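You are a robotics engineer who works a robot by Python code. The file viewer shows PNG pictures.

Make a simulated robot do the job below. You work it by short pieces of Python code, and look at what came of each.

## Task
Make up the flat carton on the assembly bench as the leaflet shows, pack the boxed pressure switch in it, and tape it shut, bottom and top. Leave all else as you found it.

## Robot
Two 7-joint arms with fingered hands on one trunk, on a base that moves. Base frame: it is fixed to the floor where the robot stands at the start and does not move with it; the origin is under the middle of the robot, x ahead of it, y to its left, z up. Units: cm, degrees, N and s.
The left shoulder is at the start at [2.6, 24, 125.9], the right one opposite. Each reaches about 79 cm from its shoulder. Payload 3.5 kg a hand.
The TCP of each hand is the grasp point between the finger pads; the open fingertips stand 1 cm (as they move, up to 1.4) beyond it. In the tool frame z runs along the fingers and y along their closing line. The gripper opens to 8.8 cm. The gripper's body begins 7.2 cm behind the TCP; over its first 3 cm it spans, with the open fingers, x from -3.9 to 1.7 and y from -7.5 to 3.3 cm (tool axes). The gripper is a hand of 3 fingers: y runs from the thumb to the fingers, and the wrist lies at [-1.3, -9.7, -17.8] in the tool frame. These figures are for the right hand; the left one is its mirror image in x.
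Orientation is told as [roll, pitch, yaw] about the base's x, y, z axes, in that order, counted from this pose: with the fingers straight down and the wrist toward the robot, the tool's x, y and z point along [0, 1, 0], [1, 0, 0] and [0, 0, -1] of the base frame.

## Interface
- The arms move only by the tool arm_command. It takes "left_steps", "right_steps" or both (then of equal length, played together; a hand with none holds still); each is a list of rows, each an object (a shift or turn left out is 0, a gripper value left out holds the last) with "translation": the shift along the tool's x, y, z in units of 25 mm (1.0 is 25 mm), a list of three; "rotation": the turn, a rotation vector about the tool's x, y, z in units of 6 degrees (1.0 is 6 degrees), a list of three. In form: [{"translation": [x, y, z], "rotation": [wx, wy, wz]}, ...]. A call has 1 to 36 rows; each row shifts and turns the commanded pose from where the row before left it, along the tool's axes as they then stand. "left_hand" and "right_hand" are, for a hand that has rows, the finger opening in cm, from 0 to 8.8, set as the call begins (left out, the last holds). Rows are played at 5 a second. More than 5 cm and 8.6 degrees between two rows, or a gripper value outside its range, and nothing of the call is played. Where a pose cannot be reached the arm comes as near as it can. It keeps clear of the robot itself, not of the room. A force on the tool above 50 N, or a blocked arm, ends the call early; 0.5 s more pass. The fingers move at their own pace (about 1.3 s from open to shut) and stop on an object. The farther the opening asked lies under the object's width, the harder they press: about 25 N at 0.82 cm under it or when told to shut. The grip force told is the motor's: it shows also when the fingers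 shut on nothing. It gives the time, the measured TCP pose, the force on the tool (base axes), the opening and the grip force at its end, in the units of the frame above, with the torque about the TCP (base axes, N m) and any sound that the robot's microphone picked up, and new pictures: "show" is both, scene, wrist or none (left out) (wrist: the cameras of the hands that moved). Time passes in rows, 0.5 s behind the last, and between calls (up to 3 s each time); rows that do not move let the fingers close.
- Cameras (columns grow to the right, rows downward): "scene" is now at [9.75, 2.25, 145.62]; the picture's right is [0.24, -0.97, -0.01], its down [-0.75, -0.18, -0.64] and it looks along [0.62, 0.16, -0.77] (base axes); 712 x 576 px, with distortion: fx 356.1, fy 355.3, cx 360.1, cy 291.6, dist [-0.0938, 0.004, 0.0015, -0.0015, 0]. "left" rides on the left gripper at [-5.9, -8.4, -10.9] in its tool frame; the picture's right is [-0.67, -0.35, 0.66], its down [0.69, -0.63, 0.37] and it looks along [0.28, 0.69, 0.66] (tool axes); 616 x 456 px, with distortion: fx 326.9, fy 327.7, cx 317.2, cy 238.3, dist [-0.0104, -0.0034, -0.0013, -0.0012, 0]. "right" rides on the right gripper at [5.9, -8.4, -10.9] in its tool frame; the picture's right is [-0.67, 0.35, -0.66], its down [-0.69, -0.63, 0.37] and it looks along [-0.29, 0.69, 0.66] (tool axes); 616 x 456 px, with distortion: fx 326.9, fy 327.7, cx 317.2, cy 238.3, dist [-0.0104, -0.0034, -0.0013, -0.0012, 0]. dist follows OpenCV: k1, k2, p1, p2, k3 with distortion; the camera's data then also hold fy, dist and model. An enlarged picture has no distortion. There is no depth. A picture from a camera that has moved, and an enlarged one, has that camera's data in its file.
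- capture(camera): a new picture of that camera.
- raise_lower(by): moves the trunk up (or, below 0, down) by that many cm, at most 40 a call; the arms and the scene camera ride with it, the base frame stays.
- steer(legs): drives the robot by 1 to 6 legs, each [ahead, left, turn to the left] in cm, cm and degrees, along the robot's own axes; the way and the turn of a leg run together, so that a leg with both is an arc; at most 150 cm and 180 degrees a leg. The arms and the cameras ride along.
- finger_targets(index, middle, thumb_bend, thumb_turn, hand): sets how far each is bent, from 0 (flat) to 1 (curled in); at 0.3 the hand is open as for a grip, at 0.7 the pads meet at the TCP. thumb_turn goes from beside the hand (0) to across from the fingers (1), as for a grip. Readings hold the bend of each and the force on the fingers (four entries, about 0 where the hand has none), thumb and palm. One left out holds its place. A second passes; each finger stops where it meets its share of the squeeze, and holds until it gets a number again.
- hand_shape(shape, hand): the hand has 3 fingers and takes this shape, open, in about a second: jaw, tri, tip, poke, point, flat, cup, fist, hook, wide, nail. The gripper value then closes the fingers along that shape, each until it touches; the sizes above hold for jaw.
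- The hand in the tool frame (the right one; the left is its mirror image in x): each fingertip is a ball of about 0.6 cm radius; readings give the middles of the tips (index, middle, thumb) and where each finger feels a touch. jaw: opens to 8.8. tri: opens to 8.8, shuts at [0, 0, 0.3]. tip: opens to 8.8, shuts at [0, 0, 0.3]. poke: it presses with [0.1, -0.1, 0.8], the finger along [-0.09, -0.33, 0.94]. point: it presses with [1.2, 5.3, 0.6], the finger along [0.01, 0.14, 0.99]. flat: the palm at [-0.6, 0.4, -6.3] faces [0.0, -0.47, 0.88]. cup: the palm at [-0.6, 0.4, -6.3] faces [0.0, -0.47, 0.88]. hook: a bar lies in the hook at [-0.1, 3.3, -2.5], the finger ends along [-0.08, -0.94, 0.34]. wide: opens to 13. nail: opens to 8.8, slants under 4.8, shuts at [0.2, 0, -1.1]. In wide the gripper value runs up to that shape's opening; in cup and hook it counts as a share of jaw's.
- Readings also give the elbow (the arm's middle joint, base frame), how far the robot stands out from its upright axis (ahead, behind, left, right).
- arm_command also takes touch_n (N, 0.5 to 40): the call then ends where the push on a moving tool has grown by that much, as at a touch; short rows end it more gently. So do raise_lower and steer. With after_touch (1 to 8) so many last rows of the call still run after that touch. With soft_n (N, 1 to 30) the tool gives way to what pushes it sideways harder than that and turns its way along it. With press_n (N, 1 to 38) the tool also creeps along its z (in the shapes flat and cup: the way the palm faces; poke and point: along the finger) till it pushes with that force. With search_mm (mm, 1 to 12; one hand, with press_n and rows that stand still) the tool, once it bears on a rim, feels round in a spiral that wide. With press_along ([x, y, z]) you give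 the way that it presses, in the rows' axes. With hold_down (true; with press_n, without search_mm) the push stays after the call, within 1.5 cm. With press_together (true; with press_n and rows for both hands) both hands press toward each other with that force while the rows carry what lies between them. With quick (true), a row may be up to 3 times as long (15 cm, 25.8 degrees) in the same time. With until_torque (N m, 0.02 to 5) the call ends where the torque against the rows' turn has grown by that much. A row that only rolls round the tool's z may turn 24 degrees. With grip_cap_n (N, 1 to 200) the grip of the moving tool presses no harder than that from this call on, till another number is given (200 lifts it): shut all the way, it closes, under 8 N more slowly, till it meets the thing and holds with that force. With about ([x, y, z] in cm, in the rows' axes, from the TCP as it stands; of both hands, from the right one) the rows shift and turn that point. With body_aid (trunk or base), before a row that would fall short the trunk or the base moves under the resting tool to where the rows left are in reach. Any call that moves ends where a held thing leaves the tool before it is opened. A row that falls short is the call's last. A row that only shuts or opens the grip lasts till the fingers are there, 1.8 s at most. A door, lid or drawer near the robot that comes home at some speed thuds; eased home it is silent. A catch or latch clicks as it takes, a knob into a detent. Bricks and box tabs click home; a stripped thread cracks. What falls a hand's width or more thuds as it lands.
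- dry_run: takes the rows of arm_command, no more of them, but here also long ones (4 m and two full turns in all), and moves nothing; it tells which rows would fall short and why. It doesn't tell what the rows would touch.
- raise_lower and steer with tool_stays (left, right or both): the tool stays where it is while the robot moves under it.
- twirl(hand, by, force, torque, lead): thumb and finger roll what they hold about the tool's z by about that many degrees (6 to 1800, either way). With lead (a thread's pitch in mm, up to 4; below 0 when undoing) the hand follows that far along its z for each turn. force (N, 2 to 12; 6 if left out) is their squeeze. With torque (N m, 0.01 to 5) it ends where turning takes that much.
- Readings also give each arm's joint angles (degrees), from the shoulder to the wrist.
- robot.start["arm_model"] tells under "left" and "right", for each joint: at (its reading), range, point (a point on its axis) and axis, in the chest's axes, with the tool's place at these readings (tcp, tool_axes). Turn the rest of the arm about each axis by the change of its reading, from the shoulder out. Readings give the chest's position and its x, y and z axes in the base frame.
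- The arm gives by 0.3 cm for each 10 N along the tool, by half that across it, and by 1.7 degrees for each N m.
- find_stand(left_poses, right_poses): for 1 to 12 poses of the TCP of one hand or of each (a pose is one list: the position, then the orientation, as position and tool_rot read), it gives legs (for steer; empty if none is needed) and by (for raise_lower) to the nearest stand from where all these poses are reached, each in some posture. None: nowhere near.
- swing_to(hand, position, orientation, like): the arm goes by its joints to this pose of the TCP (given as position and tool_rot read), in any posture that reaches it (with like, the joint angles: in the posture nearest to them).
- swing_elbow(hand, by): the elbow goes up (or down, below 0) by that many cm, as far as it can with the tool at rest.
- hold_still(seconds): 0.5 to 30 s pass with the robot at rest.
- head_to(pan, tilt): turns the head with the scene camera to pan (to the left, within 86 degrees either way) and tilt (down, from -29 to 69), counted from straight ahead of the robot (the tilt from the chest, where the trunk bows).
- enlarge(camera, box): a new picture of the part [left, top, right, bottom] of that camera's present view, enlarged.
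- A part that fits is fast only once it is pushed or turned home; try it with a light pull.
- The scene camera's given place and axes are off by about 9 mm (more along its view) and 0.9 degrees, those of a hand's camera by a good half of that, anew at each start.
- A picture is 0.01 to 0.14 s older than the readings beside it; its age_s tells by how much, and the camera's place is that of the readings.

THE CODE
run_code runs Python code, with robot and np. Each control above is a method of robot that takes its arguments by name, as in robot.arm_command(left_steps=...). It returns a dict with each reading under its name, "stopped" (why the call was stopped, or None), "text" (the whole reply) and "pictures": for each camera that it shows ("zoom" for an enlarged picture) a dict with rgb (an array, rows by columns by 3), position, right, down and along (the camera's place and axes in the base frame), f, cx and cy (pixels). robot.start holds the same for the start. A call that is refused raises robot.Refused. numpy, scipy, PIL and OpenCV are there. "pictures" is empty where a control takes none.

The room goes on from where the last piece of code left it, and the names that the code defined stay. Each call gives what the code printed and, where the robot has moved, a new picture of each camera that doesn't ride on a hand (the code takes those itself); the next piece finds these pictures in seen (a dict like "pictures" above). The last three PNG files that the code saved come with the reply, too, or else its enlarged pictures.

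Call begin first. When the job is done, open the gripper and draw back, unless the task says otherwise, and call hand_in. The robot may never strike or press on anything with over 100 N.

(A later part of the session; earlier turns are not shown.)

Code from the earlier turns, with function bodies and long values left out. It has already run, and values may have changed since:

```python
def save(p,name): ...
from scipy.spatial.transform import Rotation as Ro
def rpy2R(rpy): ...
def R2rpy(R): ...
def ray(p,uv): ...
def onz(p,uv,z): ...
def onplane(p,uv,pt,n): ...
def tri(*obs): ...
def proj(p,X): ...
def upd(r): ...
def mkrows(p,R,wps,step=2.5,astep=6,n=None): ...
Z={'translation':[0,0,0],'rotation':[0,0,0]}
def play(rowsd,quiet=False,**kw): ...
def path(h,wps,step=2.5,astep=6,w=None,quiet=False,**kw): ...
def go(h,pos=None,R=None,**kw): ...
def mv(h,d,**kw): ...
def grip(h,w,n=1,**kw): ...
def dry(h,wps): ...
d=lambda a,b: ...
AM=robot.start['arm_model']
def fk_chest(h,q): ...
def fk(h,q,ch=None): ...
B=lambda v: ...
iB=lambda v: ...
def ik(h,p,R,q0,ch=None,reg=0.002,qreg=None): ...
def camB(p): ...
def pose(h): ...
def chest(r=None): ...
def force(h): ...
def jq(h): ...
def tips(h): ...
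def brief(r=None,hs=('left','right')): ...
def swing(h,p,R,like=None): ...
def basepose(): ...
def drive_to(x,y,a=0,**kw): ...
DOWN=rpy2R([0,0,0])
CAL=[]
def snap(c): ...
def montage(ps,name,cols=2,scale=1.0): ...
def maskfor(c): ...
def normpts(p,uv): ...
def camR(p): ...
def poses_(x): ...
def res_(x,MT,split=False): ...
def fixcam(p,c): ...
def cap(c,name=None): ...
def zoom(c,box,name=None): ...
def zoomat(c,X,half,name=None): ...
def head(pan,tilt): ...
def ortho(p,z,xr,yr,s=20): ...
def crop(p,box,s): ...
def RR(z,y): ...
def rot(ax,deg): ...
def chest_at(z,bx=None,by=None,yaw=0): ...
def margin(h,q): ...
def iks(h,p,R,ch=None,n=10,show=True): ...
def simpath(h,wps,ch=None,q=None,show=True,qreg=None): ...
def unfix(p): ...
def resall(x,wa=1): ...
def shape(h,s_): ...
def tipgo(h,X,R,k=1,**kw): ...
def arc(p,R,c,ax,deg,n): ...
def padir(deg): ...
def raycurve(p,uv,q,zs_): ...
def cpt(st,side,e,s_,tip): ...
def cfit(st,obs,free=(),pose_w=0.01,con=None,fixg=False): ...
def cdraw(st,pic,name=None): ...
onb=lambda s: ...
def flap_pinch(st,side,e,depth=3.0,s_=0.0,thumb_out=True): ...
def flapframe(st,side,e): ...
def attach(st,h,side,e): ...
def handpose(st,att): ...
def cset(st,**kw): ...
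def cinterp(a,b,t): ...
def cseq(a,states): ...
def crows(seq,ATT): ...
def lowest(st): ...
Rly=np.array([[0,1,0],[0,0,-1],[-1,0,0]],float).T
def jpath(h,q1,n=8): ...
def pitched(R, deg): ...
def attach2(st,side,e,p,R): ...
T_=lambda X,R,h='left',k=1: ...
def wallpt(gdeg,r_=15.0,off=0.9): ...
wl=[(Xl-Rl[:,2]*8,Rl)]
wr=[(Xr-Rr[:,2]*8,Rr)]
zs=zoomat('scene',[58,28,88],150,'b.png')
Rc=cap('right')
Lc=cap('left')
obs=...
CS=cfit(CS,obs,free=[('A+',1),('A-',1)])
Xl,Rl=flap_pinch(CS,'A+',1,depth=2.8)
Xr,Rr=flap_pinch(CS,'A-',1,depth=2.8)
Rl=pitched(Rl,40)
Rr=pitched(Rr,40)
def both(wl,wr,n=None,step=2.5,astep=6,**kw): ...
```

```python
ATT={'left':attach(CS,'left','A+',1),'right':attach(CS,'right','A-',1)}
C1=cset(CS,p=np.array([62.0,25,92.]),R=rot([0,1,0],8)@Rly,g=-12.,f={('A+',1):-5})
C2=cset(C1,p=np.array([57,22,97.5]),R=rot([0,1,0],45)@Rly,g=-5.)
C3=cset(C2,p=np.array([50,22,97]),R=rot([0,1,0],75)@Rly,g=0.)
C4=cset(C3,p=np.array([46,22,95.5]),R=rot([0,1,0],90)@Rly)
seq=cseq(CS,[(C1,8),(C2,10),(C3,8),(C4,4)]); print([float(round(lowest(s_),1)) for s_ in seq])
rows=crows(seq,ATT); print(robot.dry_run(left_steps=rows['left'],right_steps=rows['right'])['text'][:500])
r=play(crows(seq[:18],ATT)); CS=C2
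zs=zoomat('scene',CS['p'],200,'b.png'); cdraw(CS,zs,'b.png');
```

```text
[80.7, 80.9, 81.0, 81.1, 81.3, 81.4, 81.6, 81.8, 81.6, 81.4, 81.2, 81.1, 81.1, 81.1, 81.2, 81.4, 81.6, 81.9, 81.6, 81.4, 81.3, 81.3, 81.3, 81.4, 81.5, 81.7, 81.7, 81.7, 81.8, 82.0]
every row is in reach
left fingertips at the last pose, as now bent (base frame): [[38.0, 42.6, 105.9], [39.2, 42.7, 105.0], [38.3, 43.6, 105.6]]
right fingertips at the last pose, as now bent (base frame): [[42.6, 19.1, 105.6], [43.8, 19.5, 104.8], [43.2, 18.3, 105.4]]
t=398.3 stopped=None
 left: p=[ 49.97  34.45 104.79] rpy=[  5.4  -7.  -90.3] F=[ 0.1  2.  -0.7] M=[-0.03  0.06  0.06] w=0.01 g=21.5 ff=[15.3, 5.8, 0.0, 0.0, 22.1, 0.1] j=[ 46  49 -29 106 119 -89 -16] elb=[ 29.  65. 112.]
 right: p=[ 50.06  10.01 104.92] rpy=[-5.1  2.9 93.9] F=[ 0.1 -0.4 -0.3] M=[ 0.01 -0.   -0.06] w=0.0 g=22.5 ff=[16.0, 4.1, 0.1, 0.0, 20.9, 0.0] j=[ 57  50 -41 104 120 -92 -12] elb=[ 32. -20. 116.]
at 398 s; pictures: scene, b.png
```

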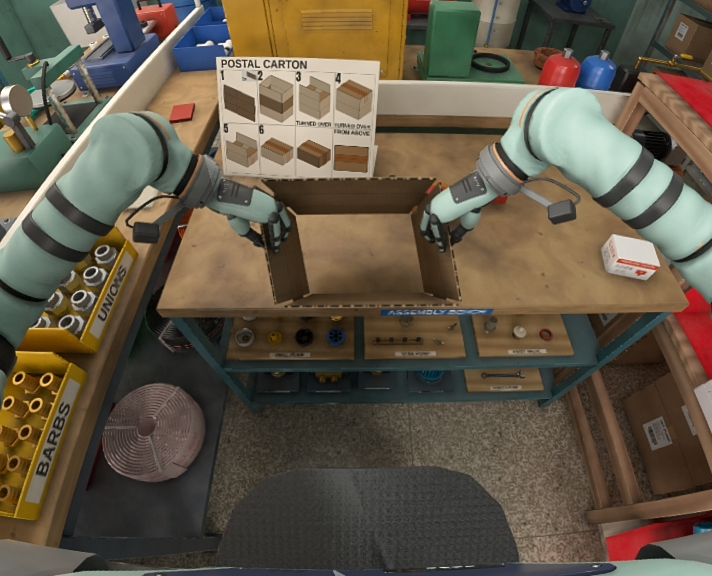

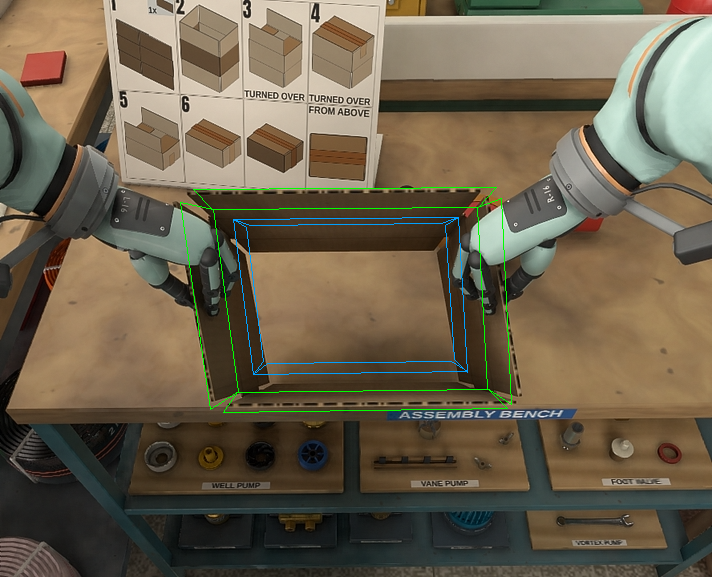

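```python
obs=[(zs,(191,188),('B-',1,1,1)),(zs,(497,188),('B-',1,-1,1)),(zs,(221,405),('B+',1,1,1)),(zs,(512,403),('B+',1,-1,1)),(zs,(174,203),('A+',1,-1,1)),(zs,(210,406),('A+',1,1,1)),(zs,(521,402),('A-',1,1,1)),(zs,(250,251),('B-',-1,1,1)),(zs,(436,249),('B-',-1,-1,1)),(zs,(271,384),('B+',-1,1,1)),(zs,(450,384),('B+',-1,-1,1))]
CS=cfit(CS,obs,free=[('A+',1),('A-',1)]); print(lowest(CS))
ATT={'left':attach(CS,'left','A+',1),'right':attach(CS,'right','A-',1)}
C3=cset(CS,p=np.array([50,22,97.5]),R=rot([0,1,0],75)@Rly,g=0.,f={('A+',1):-3,('A-',1):0})
C4=cset(C3,p=np.array([47,22,96]),R=rot([0,1,0],90)@Rly)
seq=cseq(CS,[(C3,8),(C4,5)]); print([float(round(lowest(s_),1)) for s_ in seq])
r=play(crows(seq,ATT)); CS=C4
S=head(0,58)
zs=zoomat('scene',CS['p'],200,'b.png'); cdraw(CS,zs,'b.png');
```

```text
p [56.27 22.01 96.44] axes [[0.001, 1.0, 0.006], [-0.787, 0.004, -0.617], [-0.617, -0.004, 0.787]] skew -7.0 {('A+', 1): np.float64(-7.9), ('A-', 1): np.float64(-2.8)} res [0.28 0.64 0.38 0.23 0.29 0.27 0.04 0.19 0.11 0.4  0.35]
80.46957350022123
[80.5, 80.7, 80.8, 81.0, 81.3, 81.5, 81.9, 82.2, 82.2, 82.2, 82.3, 82.4, 82.5]
t=401.3 stopped=None
 left: p=[ 47.19  33.78 106.57] rpy=[-33.2  -1.3 -92.3] F=[ 0.7  1.8 -0.2] M=[-0.    0.03  0.04] w=0.01 g=21.4 ff=[14.5, 6.1, 0.1, 0.0, 22.6, 0.0] j=[  65   46  -49   80  159 -112    2] elb=[ 35.  60. 118.]
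 right: p=[ 47.31  10.28 106.43] rpy=[32.7  2.7 88.2] F=[-0.5 -1.2 -0.8] M=[-0.03  0.02  0.03] w=0.0 g=22.5 ff=[16.4, 3.9, 0.0, 0.1, 22.2, 0.0] j=[  68   47  -53   82  155 -107    4] elb=[ 35. -17. 119.]
at 402 s; pictures: scene, b.png
```

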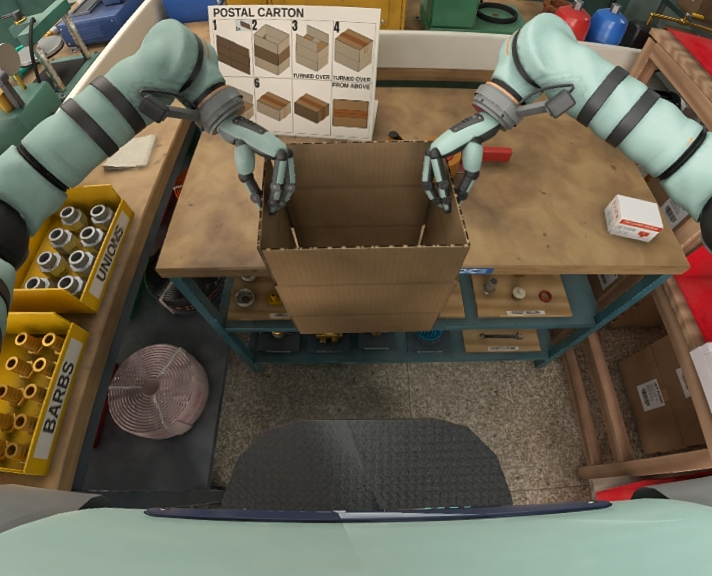

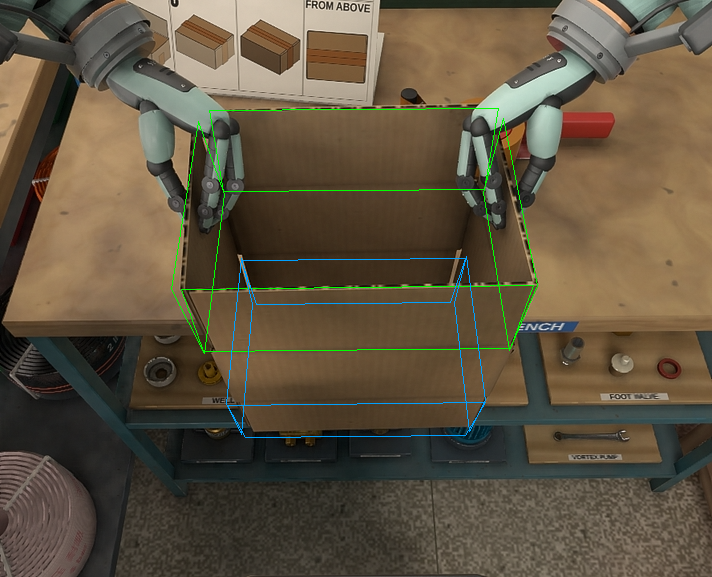

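```python
Cs=cset(CS,g=20.,R=rot([0,0,1],20)@CS['R'])
r=play(crows(cseq(CS,[(Cs,10)]),ATT)); upd(robot.hold_still(seconds=1.5)); brief()
zs=zoomat('scene',CS['p'],200,'a.png'); cdraw(Cs,zs,'a.png')
r=play(crows(cseq(Cs,[(CS,10)]),ATT)); upd(robot.hold_still(seconds=1.5)); brief()
zs=zoomat('scene',CS['p'],200,'b.png'); cdraw(CS,zs,'b.png');
```

```text
t=405.5 stopped=None
 left: p=[ 43.13  33.37 106.48] rpy=[-33.2  -1.  -92.7] F=[-0.6  1.6  0. ] M=[-0.03 -0.03  0.11] w=0.01 g=21.9 ff=[16.3, 6.0, 0.0, 0.1, 23.8, 0.0] j=[  61   50  -48   93  156 -106    5] elb=[ 33.  62. 117.]
 right: p=[ 51.64  11.04 106.56] rpy=[33.1  2.9 88.2] F=[ 0.3 -1.4 -0.4] M=[ 0.01 -0.02  0.  ] w=0.0 g=21.6 ff=[16.1, 4.8, 0.0, 0.0, 22.1, 0.0] j=[  73   40  -55   65  158 -114    1] elb=[ 37. -13. 120.]
t=407.0 stopped=None
 left: p=[ 42.99  33.35 106.54] rpy=[-33.2  -1.  -92.7] F=[ 0.4  1.1 -0.7] M=[-0.08  0.01  0.12] w=0.01 g=21.6 ff=[16.5, 6.2, 0.0, 0.0, 23.3, 0.0] j=[  61   50  -48   93  156 -106    5] elb=[ 33.  62. 117.]
 right: p=[ 51.47  10.94 106.52] rpy=[33.1  2.8 88.2] F=[-0.  -1.2 -1.4] M=[-0.04 -0.03 -0.01] w=0.0 g=22.0 ff=[16.4, 5.0, 0.1, 0.0, 21.9, 0.0] j=[  73   40  -55   66  158 -114    1] elb=[ 37. -13. 120.]
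t=409.4 stopped=None
 left: p=[ 47.37  33.93 106.34] rpy=[-33.2  -1.  -92.8] F=[ 0.5  0.1 -1.2] M=[-0.04  0.01  0.05] w=0.01 g=22.0 ff=[14.2, 7.9, 0.0, 0.1, 22.8, 0.0] j=[  65   46  -50   80  159 -113    2] elb=[ 35.  60. 118.]
 right: p=[ 47.3   10.46 106.51] rpy=[32.6  3.3 88. ] F=[-0.5 -0.9 -0.7] M=[ 0.    0.02 -0.05] w=0.0 g=21.9 ff=[17.6, 3.4, 0.1, 0.1, 21.6, 0.0] j=[  68   46  -54   81  155 -107    4] elb=[ 35. -17. 119.]
t=410.9 stopped=None
 left: p=[ 47.42  33.95 106.29] rpy=[-33.2  -1.  -92.7] F=[-0.4  0.7 -0.9] M=[0.   0.01 0.07] w=0.01 g=21.9 ff=[16.3, 7.2, 0.1, 0.1, 24.3, 0.0] j=[  65   46  -50   80  159 -113    2] elb=[ 35.  60. 117.]
 right: p=[ 47.3   10.47 106.51] rpy=[32.6  3.3 88. ] F=[ 0.7 -0.9 -0.5] M=[-0.02 -0.02 -0.05] w=0.0 g=21.9 ff=[18.0, 3.3, 0.0, 0.0, 22.2, 0.0] j=[  68   46  -54   81  155 -107    4] elb=[ 35. -17. 119.]
at 411 s; pictures: scene, a.png, b.png
```

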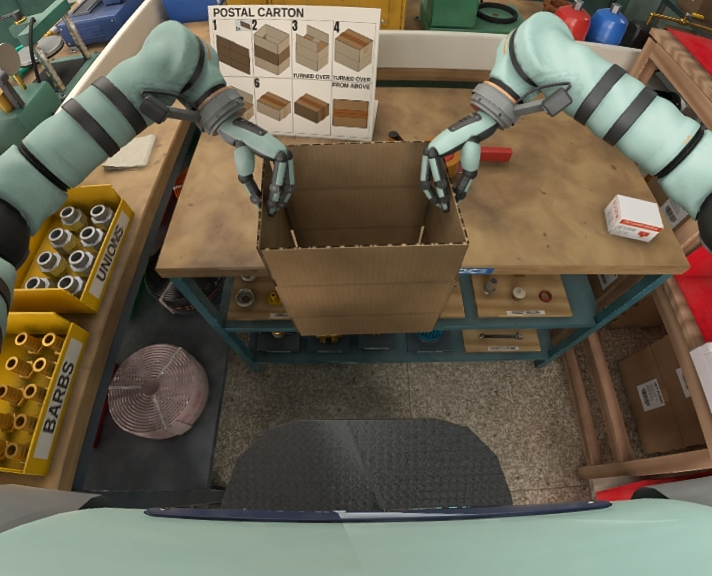

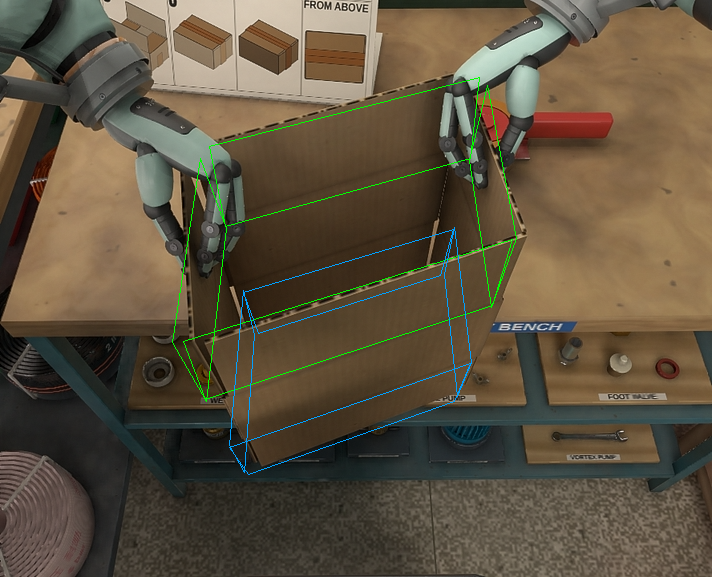

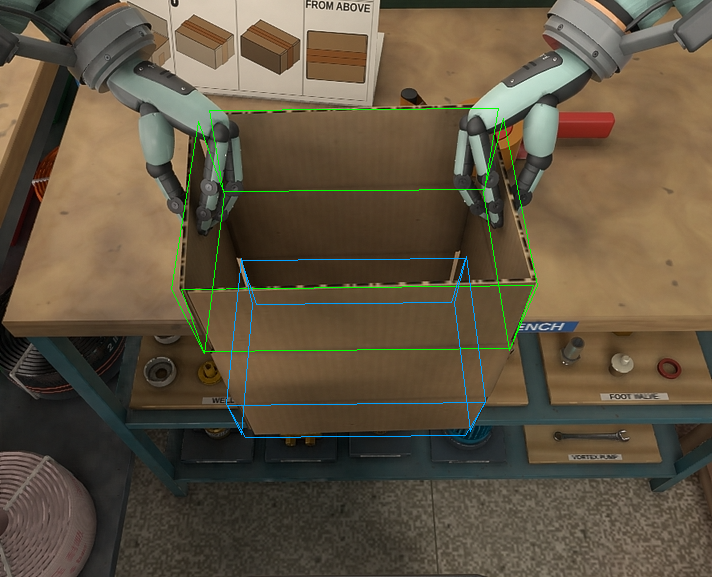

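```python
p0=pose('left')[0]+pose('right')[0]
r=drive_to(21.5,20,0); brief(); print(r['stands out'])
dp=(pose('left')[0]+pose('right')[0]-p0)/2; CS=cset(CS,p=CS['p']+dp); print(CS['p'])
ATT={'left':attach(CS,'left','A+',1),'right':attach(CS,'right','A-',1)}
C5=cset(CS,p=np.array([66.3,20,95.0])); r=play(crows(cseq(CS,[(C5,5)]),ATT)); CS=C5
zs=zoomat('scene',CS['p'],200,'b.png'); cdraw(CS,zs,'b.png');
```

```text
base (array([21.25, 20.19]), 0.0) None
t=412.9 stopped=None
 left: p=[ 63.86  32.21 106.1 ] rpy=[-33.4  -1.  -92.6] F=[-0.7  0.7  0. ] M=[-0.02  0.01  0.08] w=0.01 g=21.5 ff=[16.4, 7.1, 0.0, 0.0, 24.7, 0.0] j=[  65   46  -50   80  159 -113    2] elb=[ 51.  59. 118.]
 right: p=[ 64.06   8.73 106.36] rpy=[32.8  3.2 88.2] F=[-0.8 -2.4 -0.7] M=[-0.02  0.   -0.03] w=0.0 g=21.8 ff=[18.0, 3.2, 0.0, 0.1, 22.8, 0.1] j=[  68   46  -54   81  155 -107    4] elb=[ 52. -18. 119.]
[59.3, 26.1, 46.2, 45.6]
[63.6  20.27 95.83]
t=414.3 stopped=None
 left: p=[ 66.36  32.07 105.33] rpy=[-33.5  -1.  -92.7] F=[0.5 1.6 0.1] M=[0.01 0.01 0.06] w=0.01 g=22.2 ff=[16.4, 7.1, 0.1, 0.0, 24.8, 0.0] j=[  68   42  -51   70  160 -117   -1] elb=[ 52.  56. 118.]
 right: p=[ 66.72   8.45 105.63] rpy=[32.8  3.3 88.1] F=[ 0.2 -0.7 -0.1] M=[-0.02 -0.01 -0.05] w=0.0 g=22.6 ff=[18.1, 3.5, 0.0, 0.0, 22.5, 0.1] j=[  70   42  -54   71  156 -111    1] elb=[ 53. -16. 119.]
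at 414 s; pictures: scene, b.png
```

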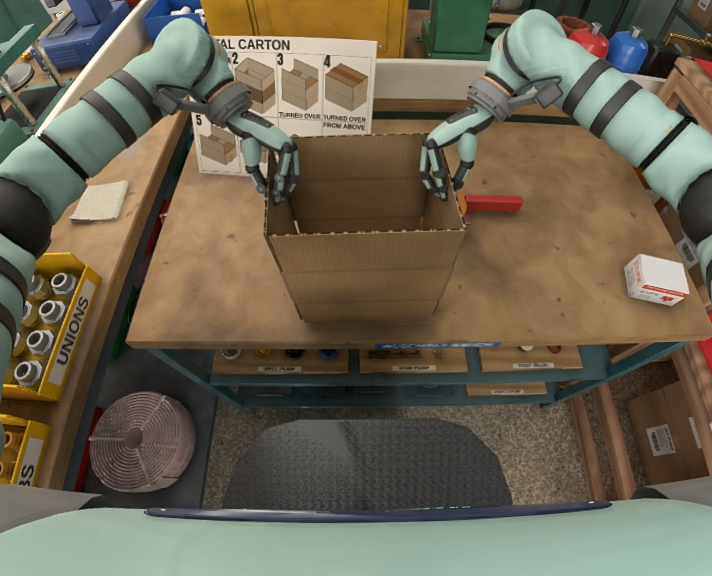

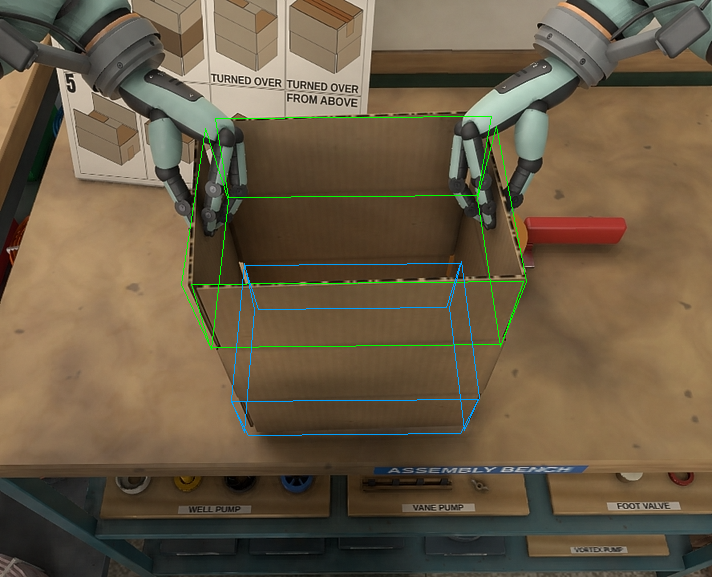

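```python
def mv2(dl,dr=None,step=1.0,**kw):
    dr=dl if dr is None else dr; n=max(1,int(np.ceil(max(np.linalg.norm(dl),np.linalg.norm(dr))/step)))
    return both([(pose('left')[0]+np.array(dl,float),None,n)],[(pose('right')[0]+np.array(dr,float),None,n)],**kw)
r=mv2([0,0,-2.0],step=0.2,touch_n=2.5)
r=play({'left':[Z]*3,'right':[Z]*3},left_hand=4,right_hand=4,quiet=True)
r=both([(pose('left')[0]+[0,0,6],None,5),([56,40,116],rpy2R([0,0,-60]),8)],[(pose('right')[0]+[0,0,6],None,5),([56,0,116],rpy2R([0,0,60]),8)])
zs=zoomat('scene',CS['p'],170,'b.png')
```

```text
t=416.1 stopped=stopped in row 7 (left hand): the force on the tool changed by as much as was asked; the commanded pose now lies on the row's line, as far along as the tool got
 left: p=[ 66.24  31.95 104.4 ] rpy=[-33.3  -0.9 -92.5] F=[0.5 1.3 0.2] M=[-0.01  0.02  0.06] w=0.01 g=21.9 ff=[17.0, 7.2, 0.0, 0.0, 24.9, 0.0] j=[  67   41  -51   69  159 -116   -2] elb=[ 53.  56. 117.]
 right: p=[ 66.72   8.32 104.61] rpy=[32.6  3.3 88.1] F=[ 0.3 -1.3 -0.5] M=[-0.01  0.02 -0.05] w=0.0 g=21.9 ff=[18.1, 3.6, 0.0, 0.0, 22.5, 0.0] j=[  69   42  -54   71  155 -111    0] elb=[ 53. -16. 118.]
  > stopped in row 7 (left hand): the force on the tool changed by as much as was asked; the commanded pose now lies on the row's line, as far along as the tool got
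t=421.8 stopped=None
 left: p=[ 55.98  40.1  116.07] rpy=[  0.    0.3 -59.8] F=[-0.2 -1.1  0.3] M=[-0.03 -0.04  0.02] w=3.87 g=0.2 ff=[0.1, 0.0, 0.1, 0.0, 0.0, 0.1] j=[ 44  78 -13 133 128 -90  30] elb=[ 38.  72. 123.]
 right: p=[ 55.66   0.18 115.91] rpy=[-0.3 -0.1 59.9] F=[0.8 0.5 0.5] M=[-0.01  0.01 -0.01] w=3.97 g=0.1 ff=[0.0, 0.0, 0.0, 0.0, 0.0, 0.0] j=[ 55  89 -30 134 127 -73  21] elb=[ 36. -32. 129.]
at 422 s; pictures: scene, b.png
```

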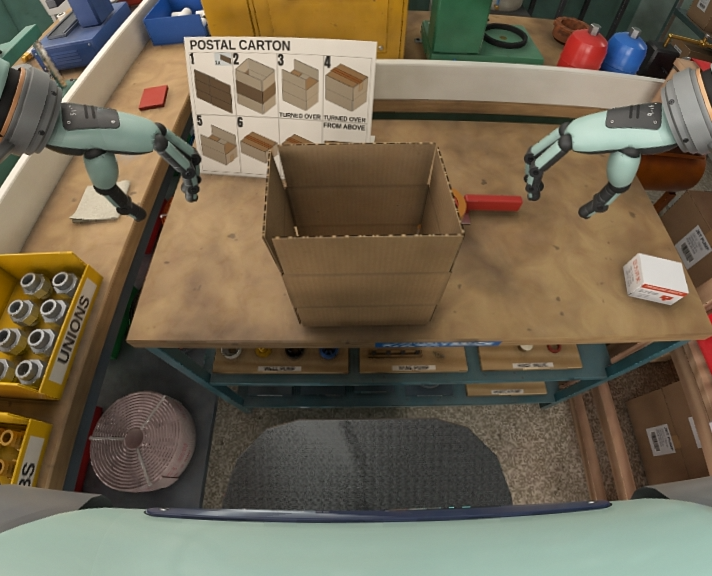

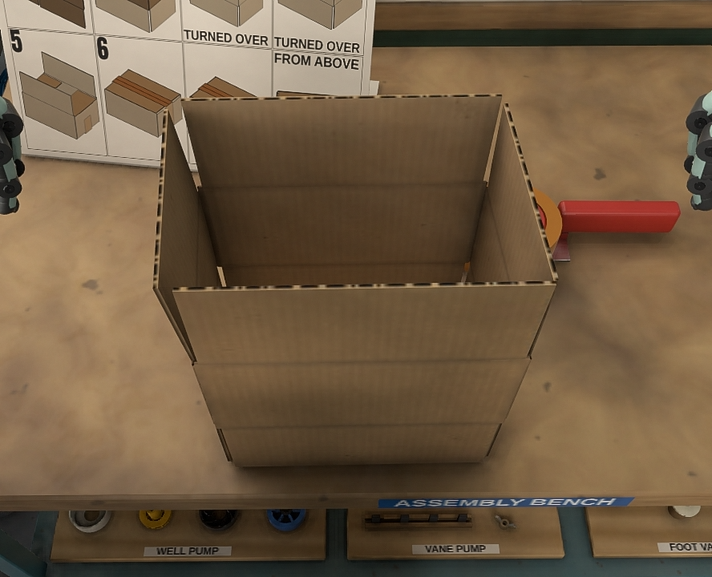

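```python
obs=[(zs,(181,96),('B-',1,1,1)),(zs,(501,93),('B-',1,-1,1)),(zs,(173,291),('B+',1,1,1)),(zs,(555,284),('B+',1,-1,1)),(zs,(163,109),('A+',1,-1,1)),(zs,(153,288),('A+',1,1,1)),(zs,(558,280),('A-',1,1,1)),(zs,(508,103),('A-',1,-1,1)),(zs,(192,364),('B+',1,1,0)),(zs,(531,358),('B+',1,-1,0)),(zs,(217,429),('B+',-1,1,0)),(zs,(502,424),('B+',-1,-1,0)),(zs,(233,466),('B+',-1,1,1)),(zs,(482,462),('B+',-1,-1,1))]
upr=lambda s:[s['R'][0,2]*50,s['R'][1,2]*50]
CS=cfit(CS,obs,free=[('A+',1),('A-',1),('B+',1),('B-',1),('B+',-1)],con=upr); cdraw(CS,zs,'a.png'); print(lowest(CS))
```

```text
p [66.39 20.26 93.73] axes [[-0.009, 1.0, 0.001], [-1.0, -0.009, 0.002], [0.002, -0.001, 1.0]] skew -3.7 {('A+', 1): np.float64(-5.8), ('A-', 1): np.float64(0.2), ('B+', 1): np.float64(-0.1), ('B-', 1): np.float64(-4.3), ('B+', -1): np.float64(0.1)} res [0.04 0.05 0.11 0.05 0.07 0.24 0.28 0.1  0.11 0.08 0.28 0.26 0.06 0.04]
80.2031034554983
at 422 s; pictures: a.png
```

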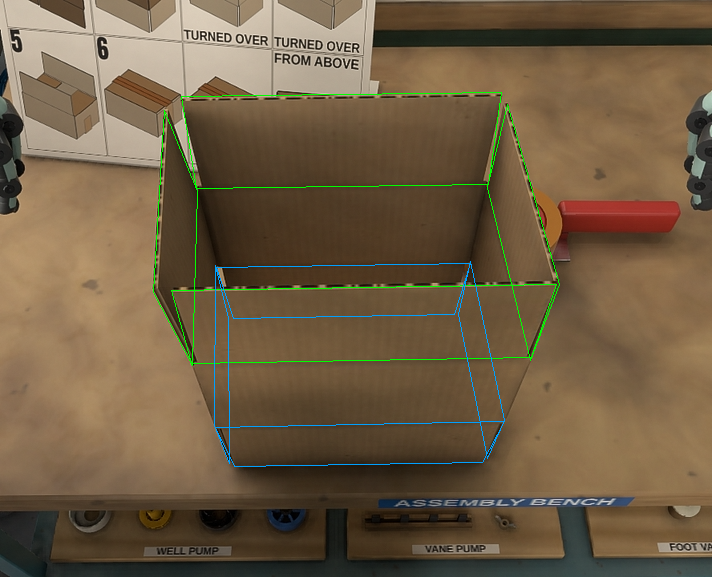

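```python
import time, itertools
def brod(a,th):
    K=np.array([[0,-a[2],a[1]],[a[2],0,-a[0]],[-a[1],a[0],0]]); return np.eye(3)+np.sin(th)[:,None,None]*K+(1-np.cos(th))[:,None,None]*(K@K)
def bfk(h,Q):
    m=AM[h]; n=len(Q); R=np.tile(np.eye(3),(n,1,1)); t=np.zeros((n,3)); P=np.zeros((n,7,3)); A=np.zeros((n,7,3))
    for i in range(7):
        a=np.array(m['axis'][i]);a=a/np.linalg.norm(a); p=np.array(m['point'][i])
        P[:,i]=R@p+t; A[:,i]=R@a; Ri=brod(a,np.radians(Q[:,i]-m['at'][i])); t=np.einsum('nij,nj->ni',R,p-Ri@p)+t; R=R@Ri
    return R@np.array(m['tcp'])+t, R@np.array(m['tool_axes']).T, P, A
def bik(h,Q,p,R,it=8,null=0.05):
    rg=np.array(AM[h]['range']); Q=Q.copy(); mid=np.r_[35,38,-15,85,0,0,0.]; hw=(rg[:,1]-rg[:,0])/2; cen=rg.mean(1)
    for k in range(it):
        pp,RR_,P,A=bfk(h,Q); E=R@RR_.transpose(0,2,1)
        e=np.c_[p-pp,15*np.c_[E[:,2,1]-E[:,1,2],E[:,0,2]-E[:,2,0],E[:,1,0]-E[:,0,1]]]
        J=np.concatenate([np.cross(A,pp[:,None]-P),30*A],2).transpose(0,2,1)
        Ji=J.transpose(0,2,1)@np.linalg.inv(J@J.transpose(0,2,1)+2*np.eye(6))
        g=-((Q-cen)/hw)**7*0.5-null*np.radians(Q-mid)*np.r_[1,2,1,0,0,0,0]
        if k>=it-2: g*=0
        dq=np.einsum('nij,nj->ni',Ji,e-np.einsum('nij,nj->ni',J,g))+g
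        dq*=np.minimum(1,0.5/np.maximum(1e-9,np.abs(dq).max(1)))[:,None]
        Q=np.clip(Q+np.degrees(dq),rg[:,0],rg[:,1])
    pp,RR_,P,A=bfk(h,Q); tr=np.einsum('nij,nij->n',R,RR_)
    return Q,np.linalg.norm(p-pp,axis=1)+30*np.arccos(np.clip((tr-1)/2,-1,1)),P
UP=np.array([0,0,1.])
def gunR(s,phi):
    f=np.radians(phi); u=s*np.cos(f)+UP*np.sin(f); v=-s*np.sin(f)+UP*np.cos(f); return np.c_[v,u,np.cross(v,u)]
def gripG(sg,tau,ug=19.5):
    t=np.radians(tau); return np.array([3.6,ug,0]), RR([0,-np.sin(t),-np.cos(t)],[sg,0,0])
def passpts(zt,p0=100,pm=60,pe=28,pc=60):
    K=[(-13.4,zt-5,p0),(-13.4,zt,p0),(-12.2,zt+1.2,p0-8),(-6,zt+1.2,(p0+pm)/2-4),(0,zt+1.2,pm),(6,zt+1.2,(pm+pe)/2),(12.2,zt+1.2,pe),(13.4,zt-6,pe),(14,zt-6,(pe+pc)/2),(14,zt-6,pc)]
    return K
def search(h,zt,cands,K=None,seeds=None):
    K=K or passpts(zt); seeds=seeds or [[30,35,-15,100,60,-80,20],[30,35,-15,100,-60,-80,120],[30,35,-15,100,0,80,-40],[30,35,-15,100,100,70,-100],[30,35,-15,100,100,-80,-100],[30,35,-15,100,-100,80,80]]
    PP=[];RS=[]
    for sg,tau,hd,dx,dy,cz in cands:
        c,C=chest_at(cz,-dx,dy); s=padir(hd); gp,gR=gripG(sg,tau); a=[];b=[]
        for ss,zz,ph in K:
            G=gunR(s,ph); a.append(C.T@(s*ss+UP*zz+G@gp-c)); b.append(C.T@G@gR)
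        PP.append(a);RS.append(b)
    PP=np.repeat(np.array(PP),len(seeds),0);RS=np.repeat(np.array(RS),len(seeds),0); Q=np.tile(np.array(seeds,float),(len(cands),1))
    rg=np.array(AM[h]['range']); err=np.zeros(len(Q)); mg=np.full(len(Q),999.); Qs=[]
    for k in range(len(K)):
        Q,e,P=bik(h,Q,PP[:,k],RS[:,k],it=30 if k==0 else 7); err=np.maximum(err,e); Qs.append(Q)
        mg=np.minimum(mg,np.minimum(np.minimum(Q-rg[:,0],rg[:,1]-Q).min(1),np.minimum(np.abs(Q[:,5])-15,Q[:,3]-15)))
    sc=np.where(err<0.5,mg,-err).reshape(len(cands),-1); b=sc.argmax(1); Qs=np.array(Qs).transpose(1,0,2).reshape(len(cands),len(seeds),len(K),7)
    return sc.max(1),Qs[np.arange(len(cands)),b]
t0=time.time(); RES={}
cands=list(itertools.product((-1,1),(0,30,55),range(0,360,30),(45,55),(-20,0,20),(124,136)))
for h in('right','left'):
    sc,Qs=search(h,98.9,cands); RES[h]=(sc,Qs)
    print(h,time.time()-t0)
    for sg in(-1,1):
        for tau in (0,30,55):
            print(' A ' if sg<0 else " A'",tau,[int(max(s_ for s_,c in zip(sc,cands) if c[:3]==(sg,tau,hd))) for hd in range(0,360,30)])
```

```text
right 4.202906131744385
 A  0 [-16, -13, 1, 22, 20, -1, -20, -32, -45, -39, -48, -15]
 A  30 [-28, -26, -7, 24, 12, -2, -20, -37, -32, -25, -24, -22]
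 A  55 [-28, -29, -8, 21, 9, -9, -28, -25, -26, -18, -24, -25]
 A' 0 [-43, -24, -13, 11, 18, 9, 10, 0, -22, -46, -58, -58]
 A' 30 [-55, -35, -27, -7, 15, 18, 3, 2, -8, -33, -51, -64]
 A' 55 [-57, -45, -32, -17, 6, 11, -1, 5, 11, -21, -26, -59]
left 8.380204200744629
 A  0 [-7, 3, 13, 18, -10, -23, -40, -62, -46, -43, -21, -13]
 A  30 [-19, -1, 5, 10, -4, -20, -36, -48, -34, -32, -25, -21]
 A  55 [-23, -14, -6, 2, -2, -33, -33, -28, -26, -16, -26, -27]
 A' 0 [-29, -10, 0, 15, 22, 13, 13, -20, -47, -57, -73, -48]
 A' 30 [-35, -18, 16, 21, 3, -3, 4, -5, -36, -46, -63, -58]
 A' 55 [-52, -23, 0, 26, 23, -4, -3, 3, -28, -38, -52, -67]
at 422 s; pictures: none, as the robot has not moved
```

```python
both([([58,46,116],rpy2R([0,0,-40]),6)],[([64,-10,112],rpy2R([0,0,20]),6)],quiet=True)
r=upd(robot.raise_lower(by=-10))
r=drive_to(21,10,0)
r=go('right',[85.8,-7,92],DOWN,w=5)
Rc=cap('right','a.png'); zg=zoomat('scene',[85,-3,84],90,'b.png'); print(tips('right'))
```

```text
base (array([21.04,  9.53]), -0.5) None
t=432.6 stopped=None
 right: p=[85.86 -6.91 91.87] rpy=[-0.1  0.2  0.1] F=[0.1 0.2 0.7] M=[ 0.01 -0.03  0.  ] w=4.77 g=0.2 ff=[0.1, 0.0, 0.0, 0.0, 0.0, 0.0] j=[ 72  45 -52  83  71 -86  75] elb=[ 55. -27. 107.]
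[[88.84 -6.39 91.57]
 [88.86 -7.85 91.52]
 [82.69 -7.01 91.66]]
at 433 s; pictures: scene, a.png, b.png
```

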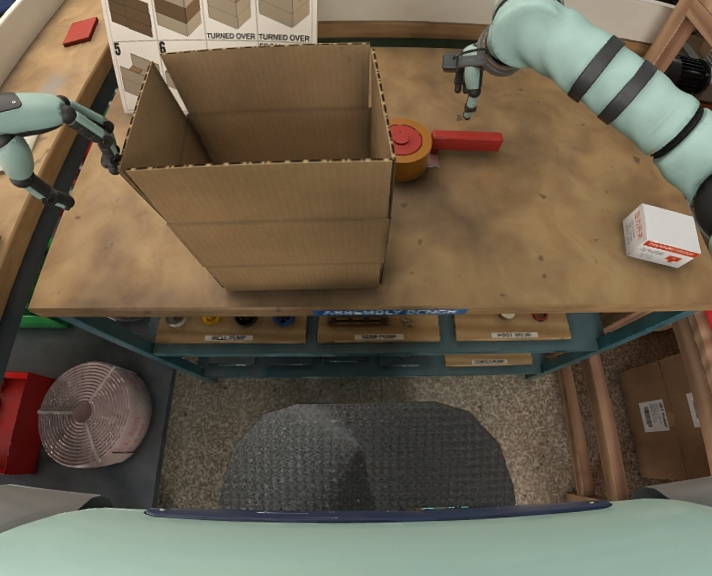

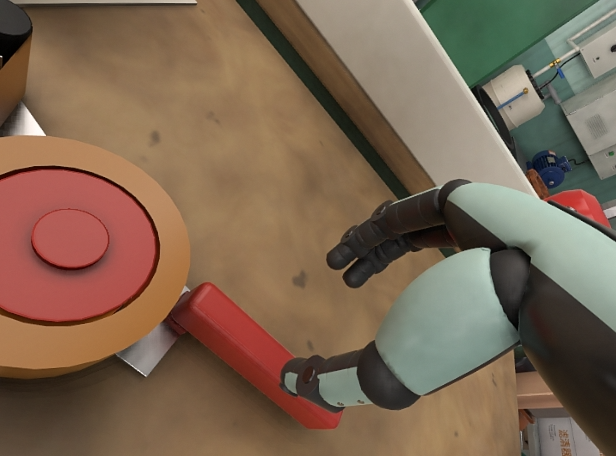

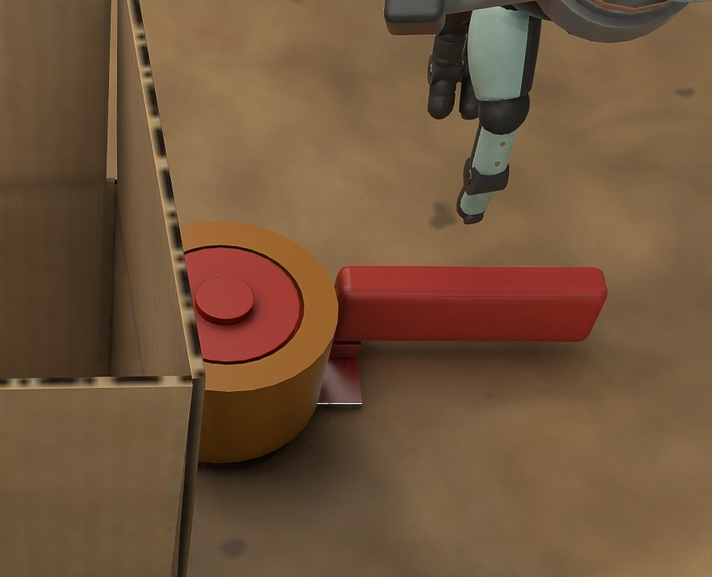

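```python
brief(hs=('left',)); go('left',[56,46,108],None,quiet=True)
print('hub',tri((zg,(225,297)),(Rc,(70,238))))
print('plate corner',tri((zg,(362,404)),(Rc,(146,376))))
for n,uv in dict(a=(341,268),b=(338,288),c=(606,288),d=(602,268)).items(): print(n,onz(zg,uv,84.8))
montage([ortho(zg,84.8,(78,92),(-20,8),30),ortho(Rc,84.8,(78,92),(-20,8),30)],'a.png',cols=1)
CF=[fixcam(p,p['cam']) for p in CAL]; g1=crop(CF[4],[260,90,420,290],4); g2=crop(CF[11],[290,0,450,160],5)
print('roller',tri((g1,(437,122)),(g2,(106,572))),'blade',tri((g1,(375,182)),(g2,(196,570))),tri((g1,(247,219)),(g2,(250,673))))
```

```text
t=432.6 stopped=None
 left: p=[ 57.9   35.81 105.94] rpy=[ -0.1  -0.2 -40.3] F=[-0.  -0.7  0.2] M=[-0.01 -0.02  0.04] w=3.87 g=0.1 ff=[0.1, 0.1, 0.0, 0.1, 0.0, 0.1] j=[  8  98  22 135 124 -73  33] elb=[ 31.  63. 119.]
hub (array([83.6 ,  3.04, 85.88]), [0.01, 0.01])
plate corner (array([82.17, -4.47, 80.36]), [0.04, 0.04])
a [86.6  -2.92 84.8 ]
b [85.29 -2.65 84.8 ]
c [ 85.14 -15.63  84.8 ]
d [ 86.46 -15.67  84.8 ]
roller (array([89.17, 13.47, 86.11]), [0.14, 0.14]) blade (array([86.83, 12.35, 85.43]), [0.42, 0.42]) (array([86.73, 12.3 , 81.03]), [0.16, 0.16])
at 435 s; pictures: scene, a.png
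```

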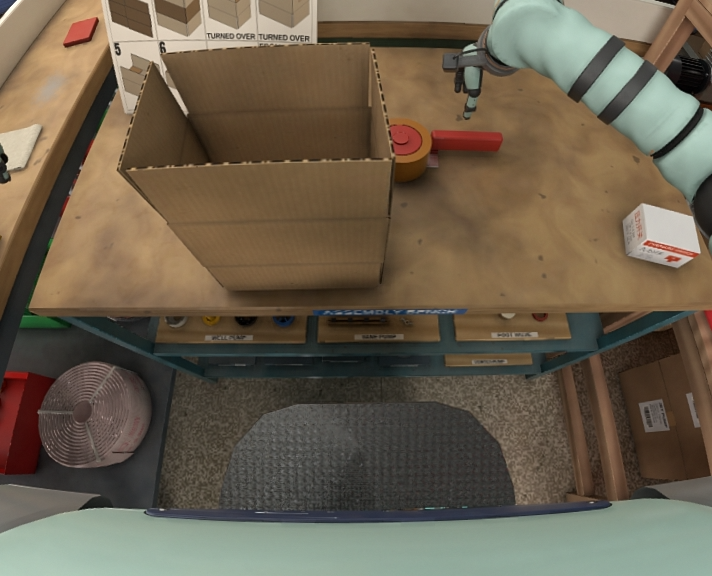

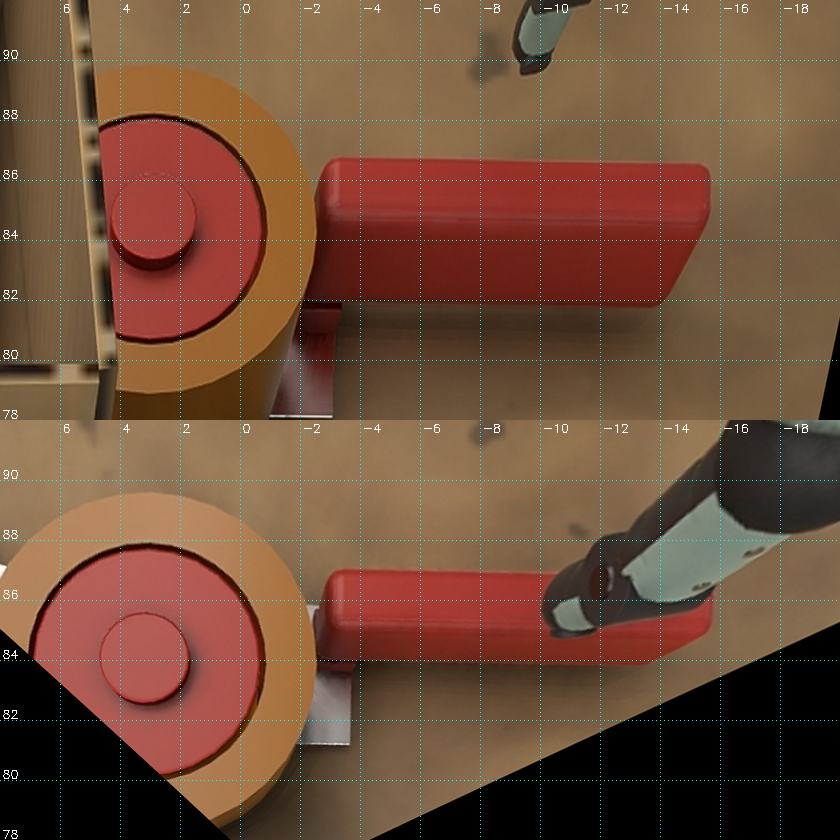

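```python
GUN0=(np.array([89.9,13.55,83.0]),rot([0,0,1],-0.9)@np.array([[-1,0,0],[0,-1,0],[0,0,1.]]).T)
Rg=rpy2R([0,0,-0.9])
r=path('right',[([85.95,-5.5,87],Rg),([85.95,-5.5,83.0],Rg)],step=1,touch_n=5)
r=grip('right',0,n=5,grip_cap_n=200); print(tips('right'))
r=mv('right',[0,0,2.5],step=0.3); upd(robot.hold_still(seconds=2)); brief(hs=('right',))
Rc=cap('right','a.png'); zg=zoomat('scene',[85,-3,84],90,'b.png')
```

```text
t=439.5 stopped=None
 right: p=[86.02 -5.56 83.17] rpy=[ 0.2  0.  -0.8] F=[ 0.5 -0.   1. ] M=[ 0.01 -0.02 -0.01] w=4.77 g=0.1 ff=[0.0, 0.1, 0.0, 0.0, 0.1, 0.1] j=[ 66  38 -55  76  59 -76  74] elb=[ 54. -25. 103.]
t=442.1 stopped=None
 right: p=[85.93 -5.44 83.21] rpy=[ 0.1  0.  -0.8] F=[0.1 1.4 0.8] M=[-0.02  0.05 -0.04] w=1.55 g=25.3 ff=[14.2, 9.6, 0.1, 0.0, 23.9, 0.0] j=[ 66  38 -55  76  59 -76  74] elb=[ 54. -25. 103.]
[[87.19 -4.24 82.91]
 [87.54 -6.32 82.89]
 [84.53 -5.48 82.97]]
t=444.1 stopped=None
 right: p=[85.97 -5.64 85.68] rpy=[-0.1 -0.3 -1. ] F=[-0.8  0.1 -2.8] M=[-0.06 -0.12  0.07] w=1.55 g=24.8 ff=[16.1, 6.6, 0.0, 0.0, 23.4, 0.1] j=[ 67  39 -54  79  62 -80  76] elb=[ 54. -26. 104.]
t=446.1 stopped=None
 right: p=[85.99 -5.63 85.67] rpy=[-0.2 -0.3 -1.1] F=[ 0.2 -0.5 -3.2] M=[-0.04 -0.13  0.05] w=1.51 g=25.0 ff=[16.2, 6.3, 0.0, 0.0, 22.9, 0.0] j=[ 67  39 -54  79  62 -80  76] elb=[ 54. -26. 104.]
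at 446 s; pictures: scene, a.png, b.png
```

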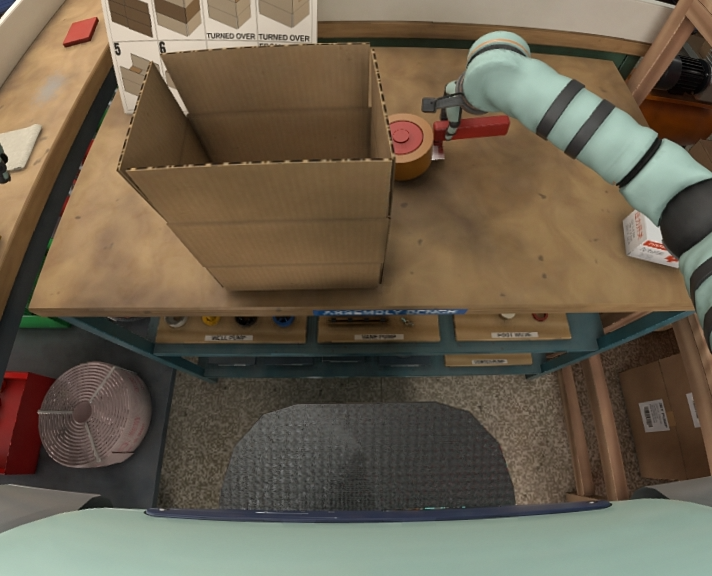

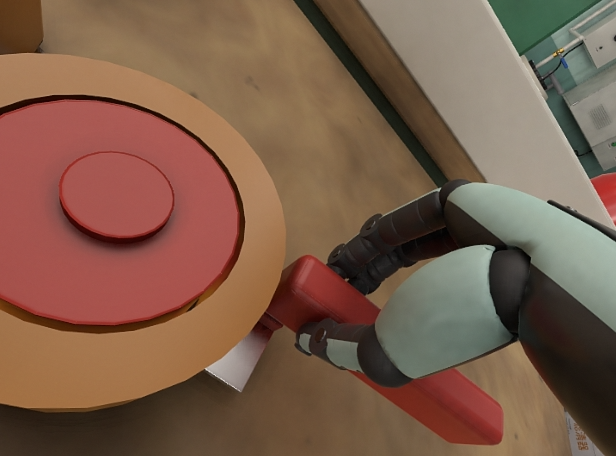

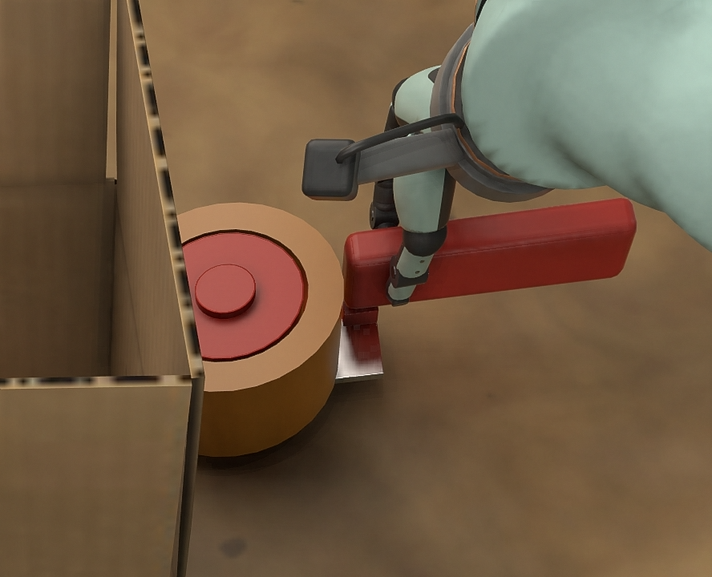

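```python
r=mv('right',[0,0,-2.55],step=0.3)
r=grip('right',5,n=3,quiet=True); mv('right',[0,0,9],step=1.5,quiet=True)
Rc=cap('right'); montage([ortho(Rc,84.7,(78,92),(-20,8),30)],'a.png',cols=1)
r=go('right',[62,-14,100],rpy2R([0,0,30]))
S=cap('scene'); print(S['position'])
d_=np.array([58,-10,100.])-S['position']; d_/=np.linalg.norm(d_)
y=np.array([0.3,1,0.]); y-=d_*(y@d_); y/=np.linalg.norm(y); x=-d_; z=np.cross(x,y); Rs=np.c_[x,y,z]; print(Rs.T,R2rpy(Rs))
Rs=Rs@rot([1,0,0],20)
simpath('right',[([58,-10,100],Rs)]); dry('right',[([58,-10,100],Rs)]);
```

```text
t=448.3 stopped=None
 right: p=[86.11 -5.64 83.08] rpy=[-0.1 -0.2 -1.1] F=[ 0.7 -0.9 -2.3] M=[ 0.04  0.03 -0.03] w=1.47 g=24.7 ff=[17.2, 5.4, 0.1, 0.1, 22.2, 0.0] j=[ 66  38 -54  76  59 -76  74] elb=[ 54. -25. 103.]
t=455.1 stopped=None
 right: p=[ 61.88 -14.07  99.96] rpy=[ 0.2 -0.1 30.1] F=[-0.  -0.5  0.1] M=[-0.01  0.01 -0.03] w=4.94 g=0.0 ff=[0.0, 0.1, 0.1, 0.0, 0.0, 0.0] j=[ 48  93 -29 137  99 -69  52] elb=[ 37. -43. 117.]
[ 35.59  10.77 130.48]
[[-0.52  0.48  0.71]
 [ 0.47  0.85 -0.23]
 [-0.71  0.21 -0.67]] [46.55 13.39 60.92]
   [ 58. -10. 100.] [  65.   63.  -47.  101.  164. -118.   45.] err 2.28 m 0 elb [ 49. -36. 109.]
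5 right hand would fall short: row 5 (row 5: joint 5 at its end (1 is at the shoulder); short by 0.6 cm and 7.0 degrees; another posture of the arm reaches the last pose; with body_aid the robot looks for a place from which the rows are in reach)
right fingertips at the last pose, as now bent (base frame): [[58.3, 4.6, 98.9], [59.2, 4.1, 97.8], [58.7, -1.1, 101.4]]
at 455 s; pictures: scene, a.png
```

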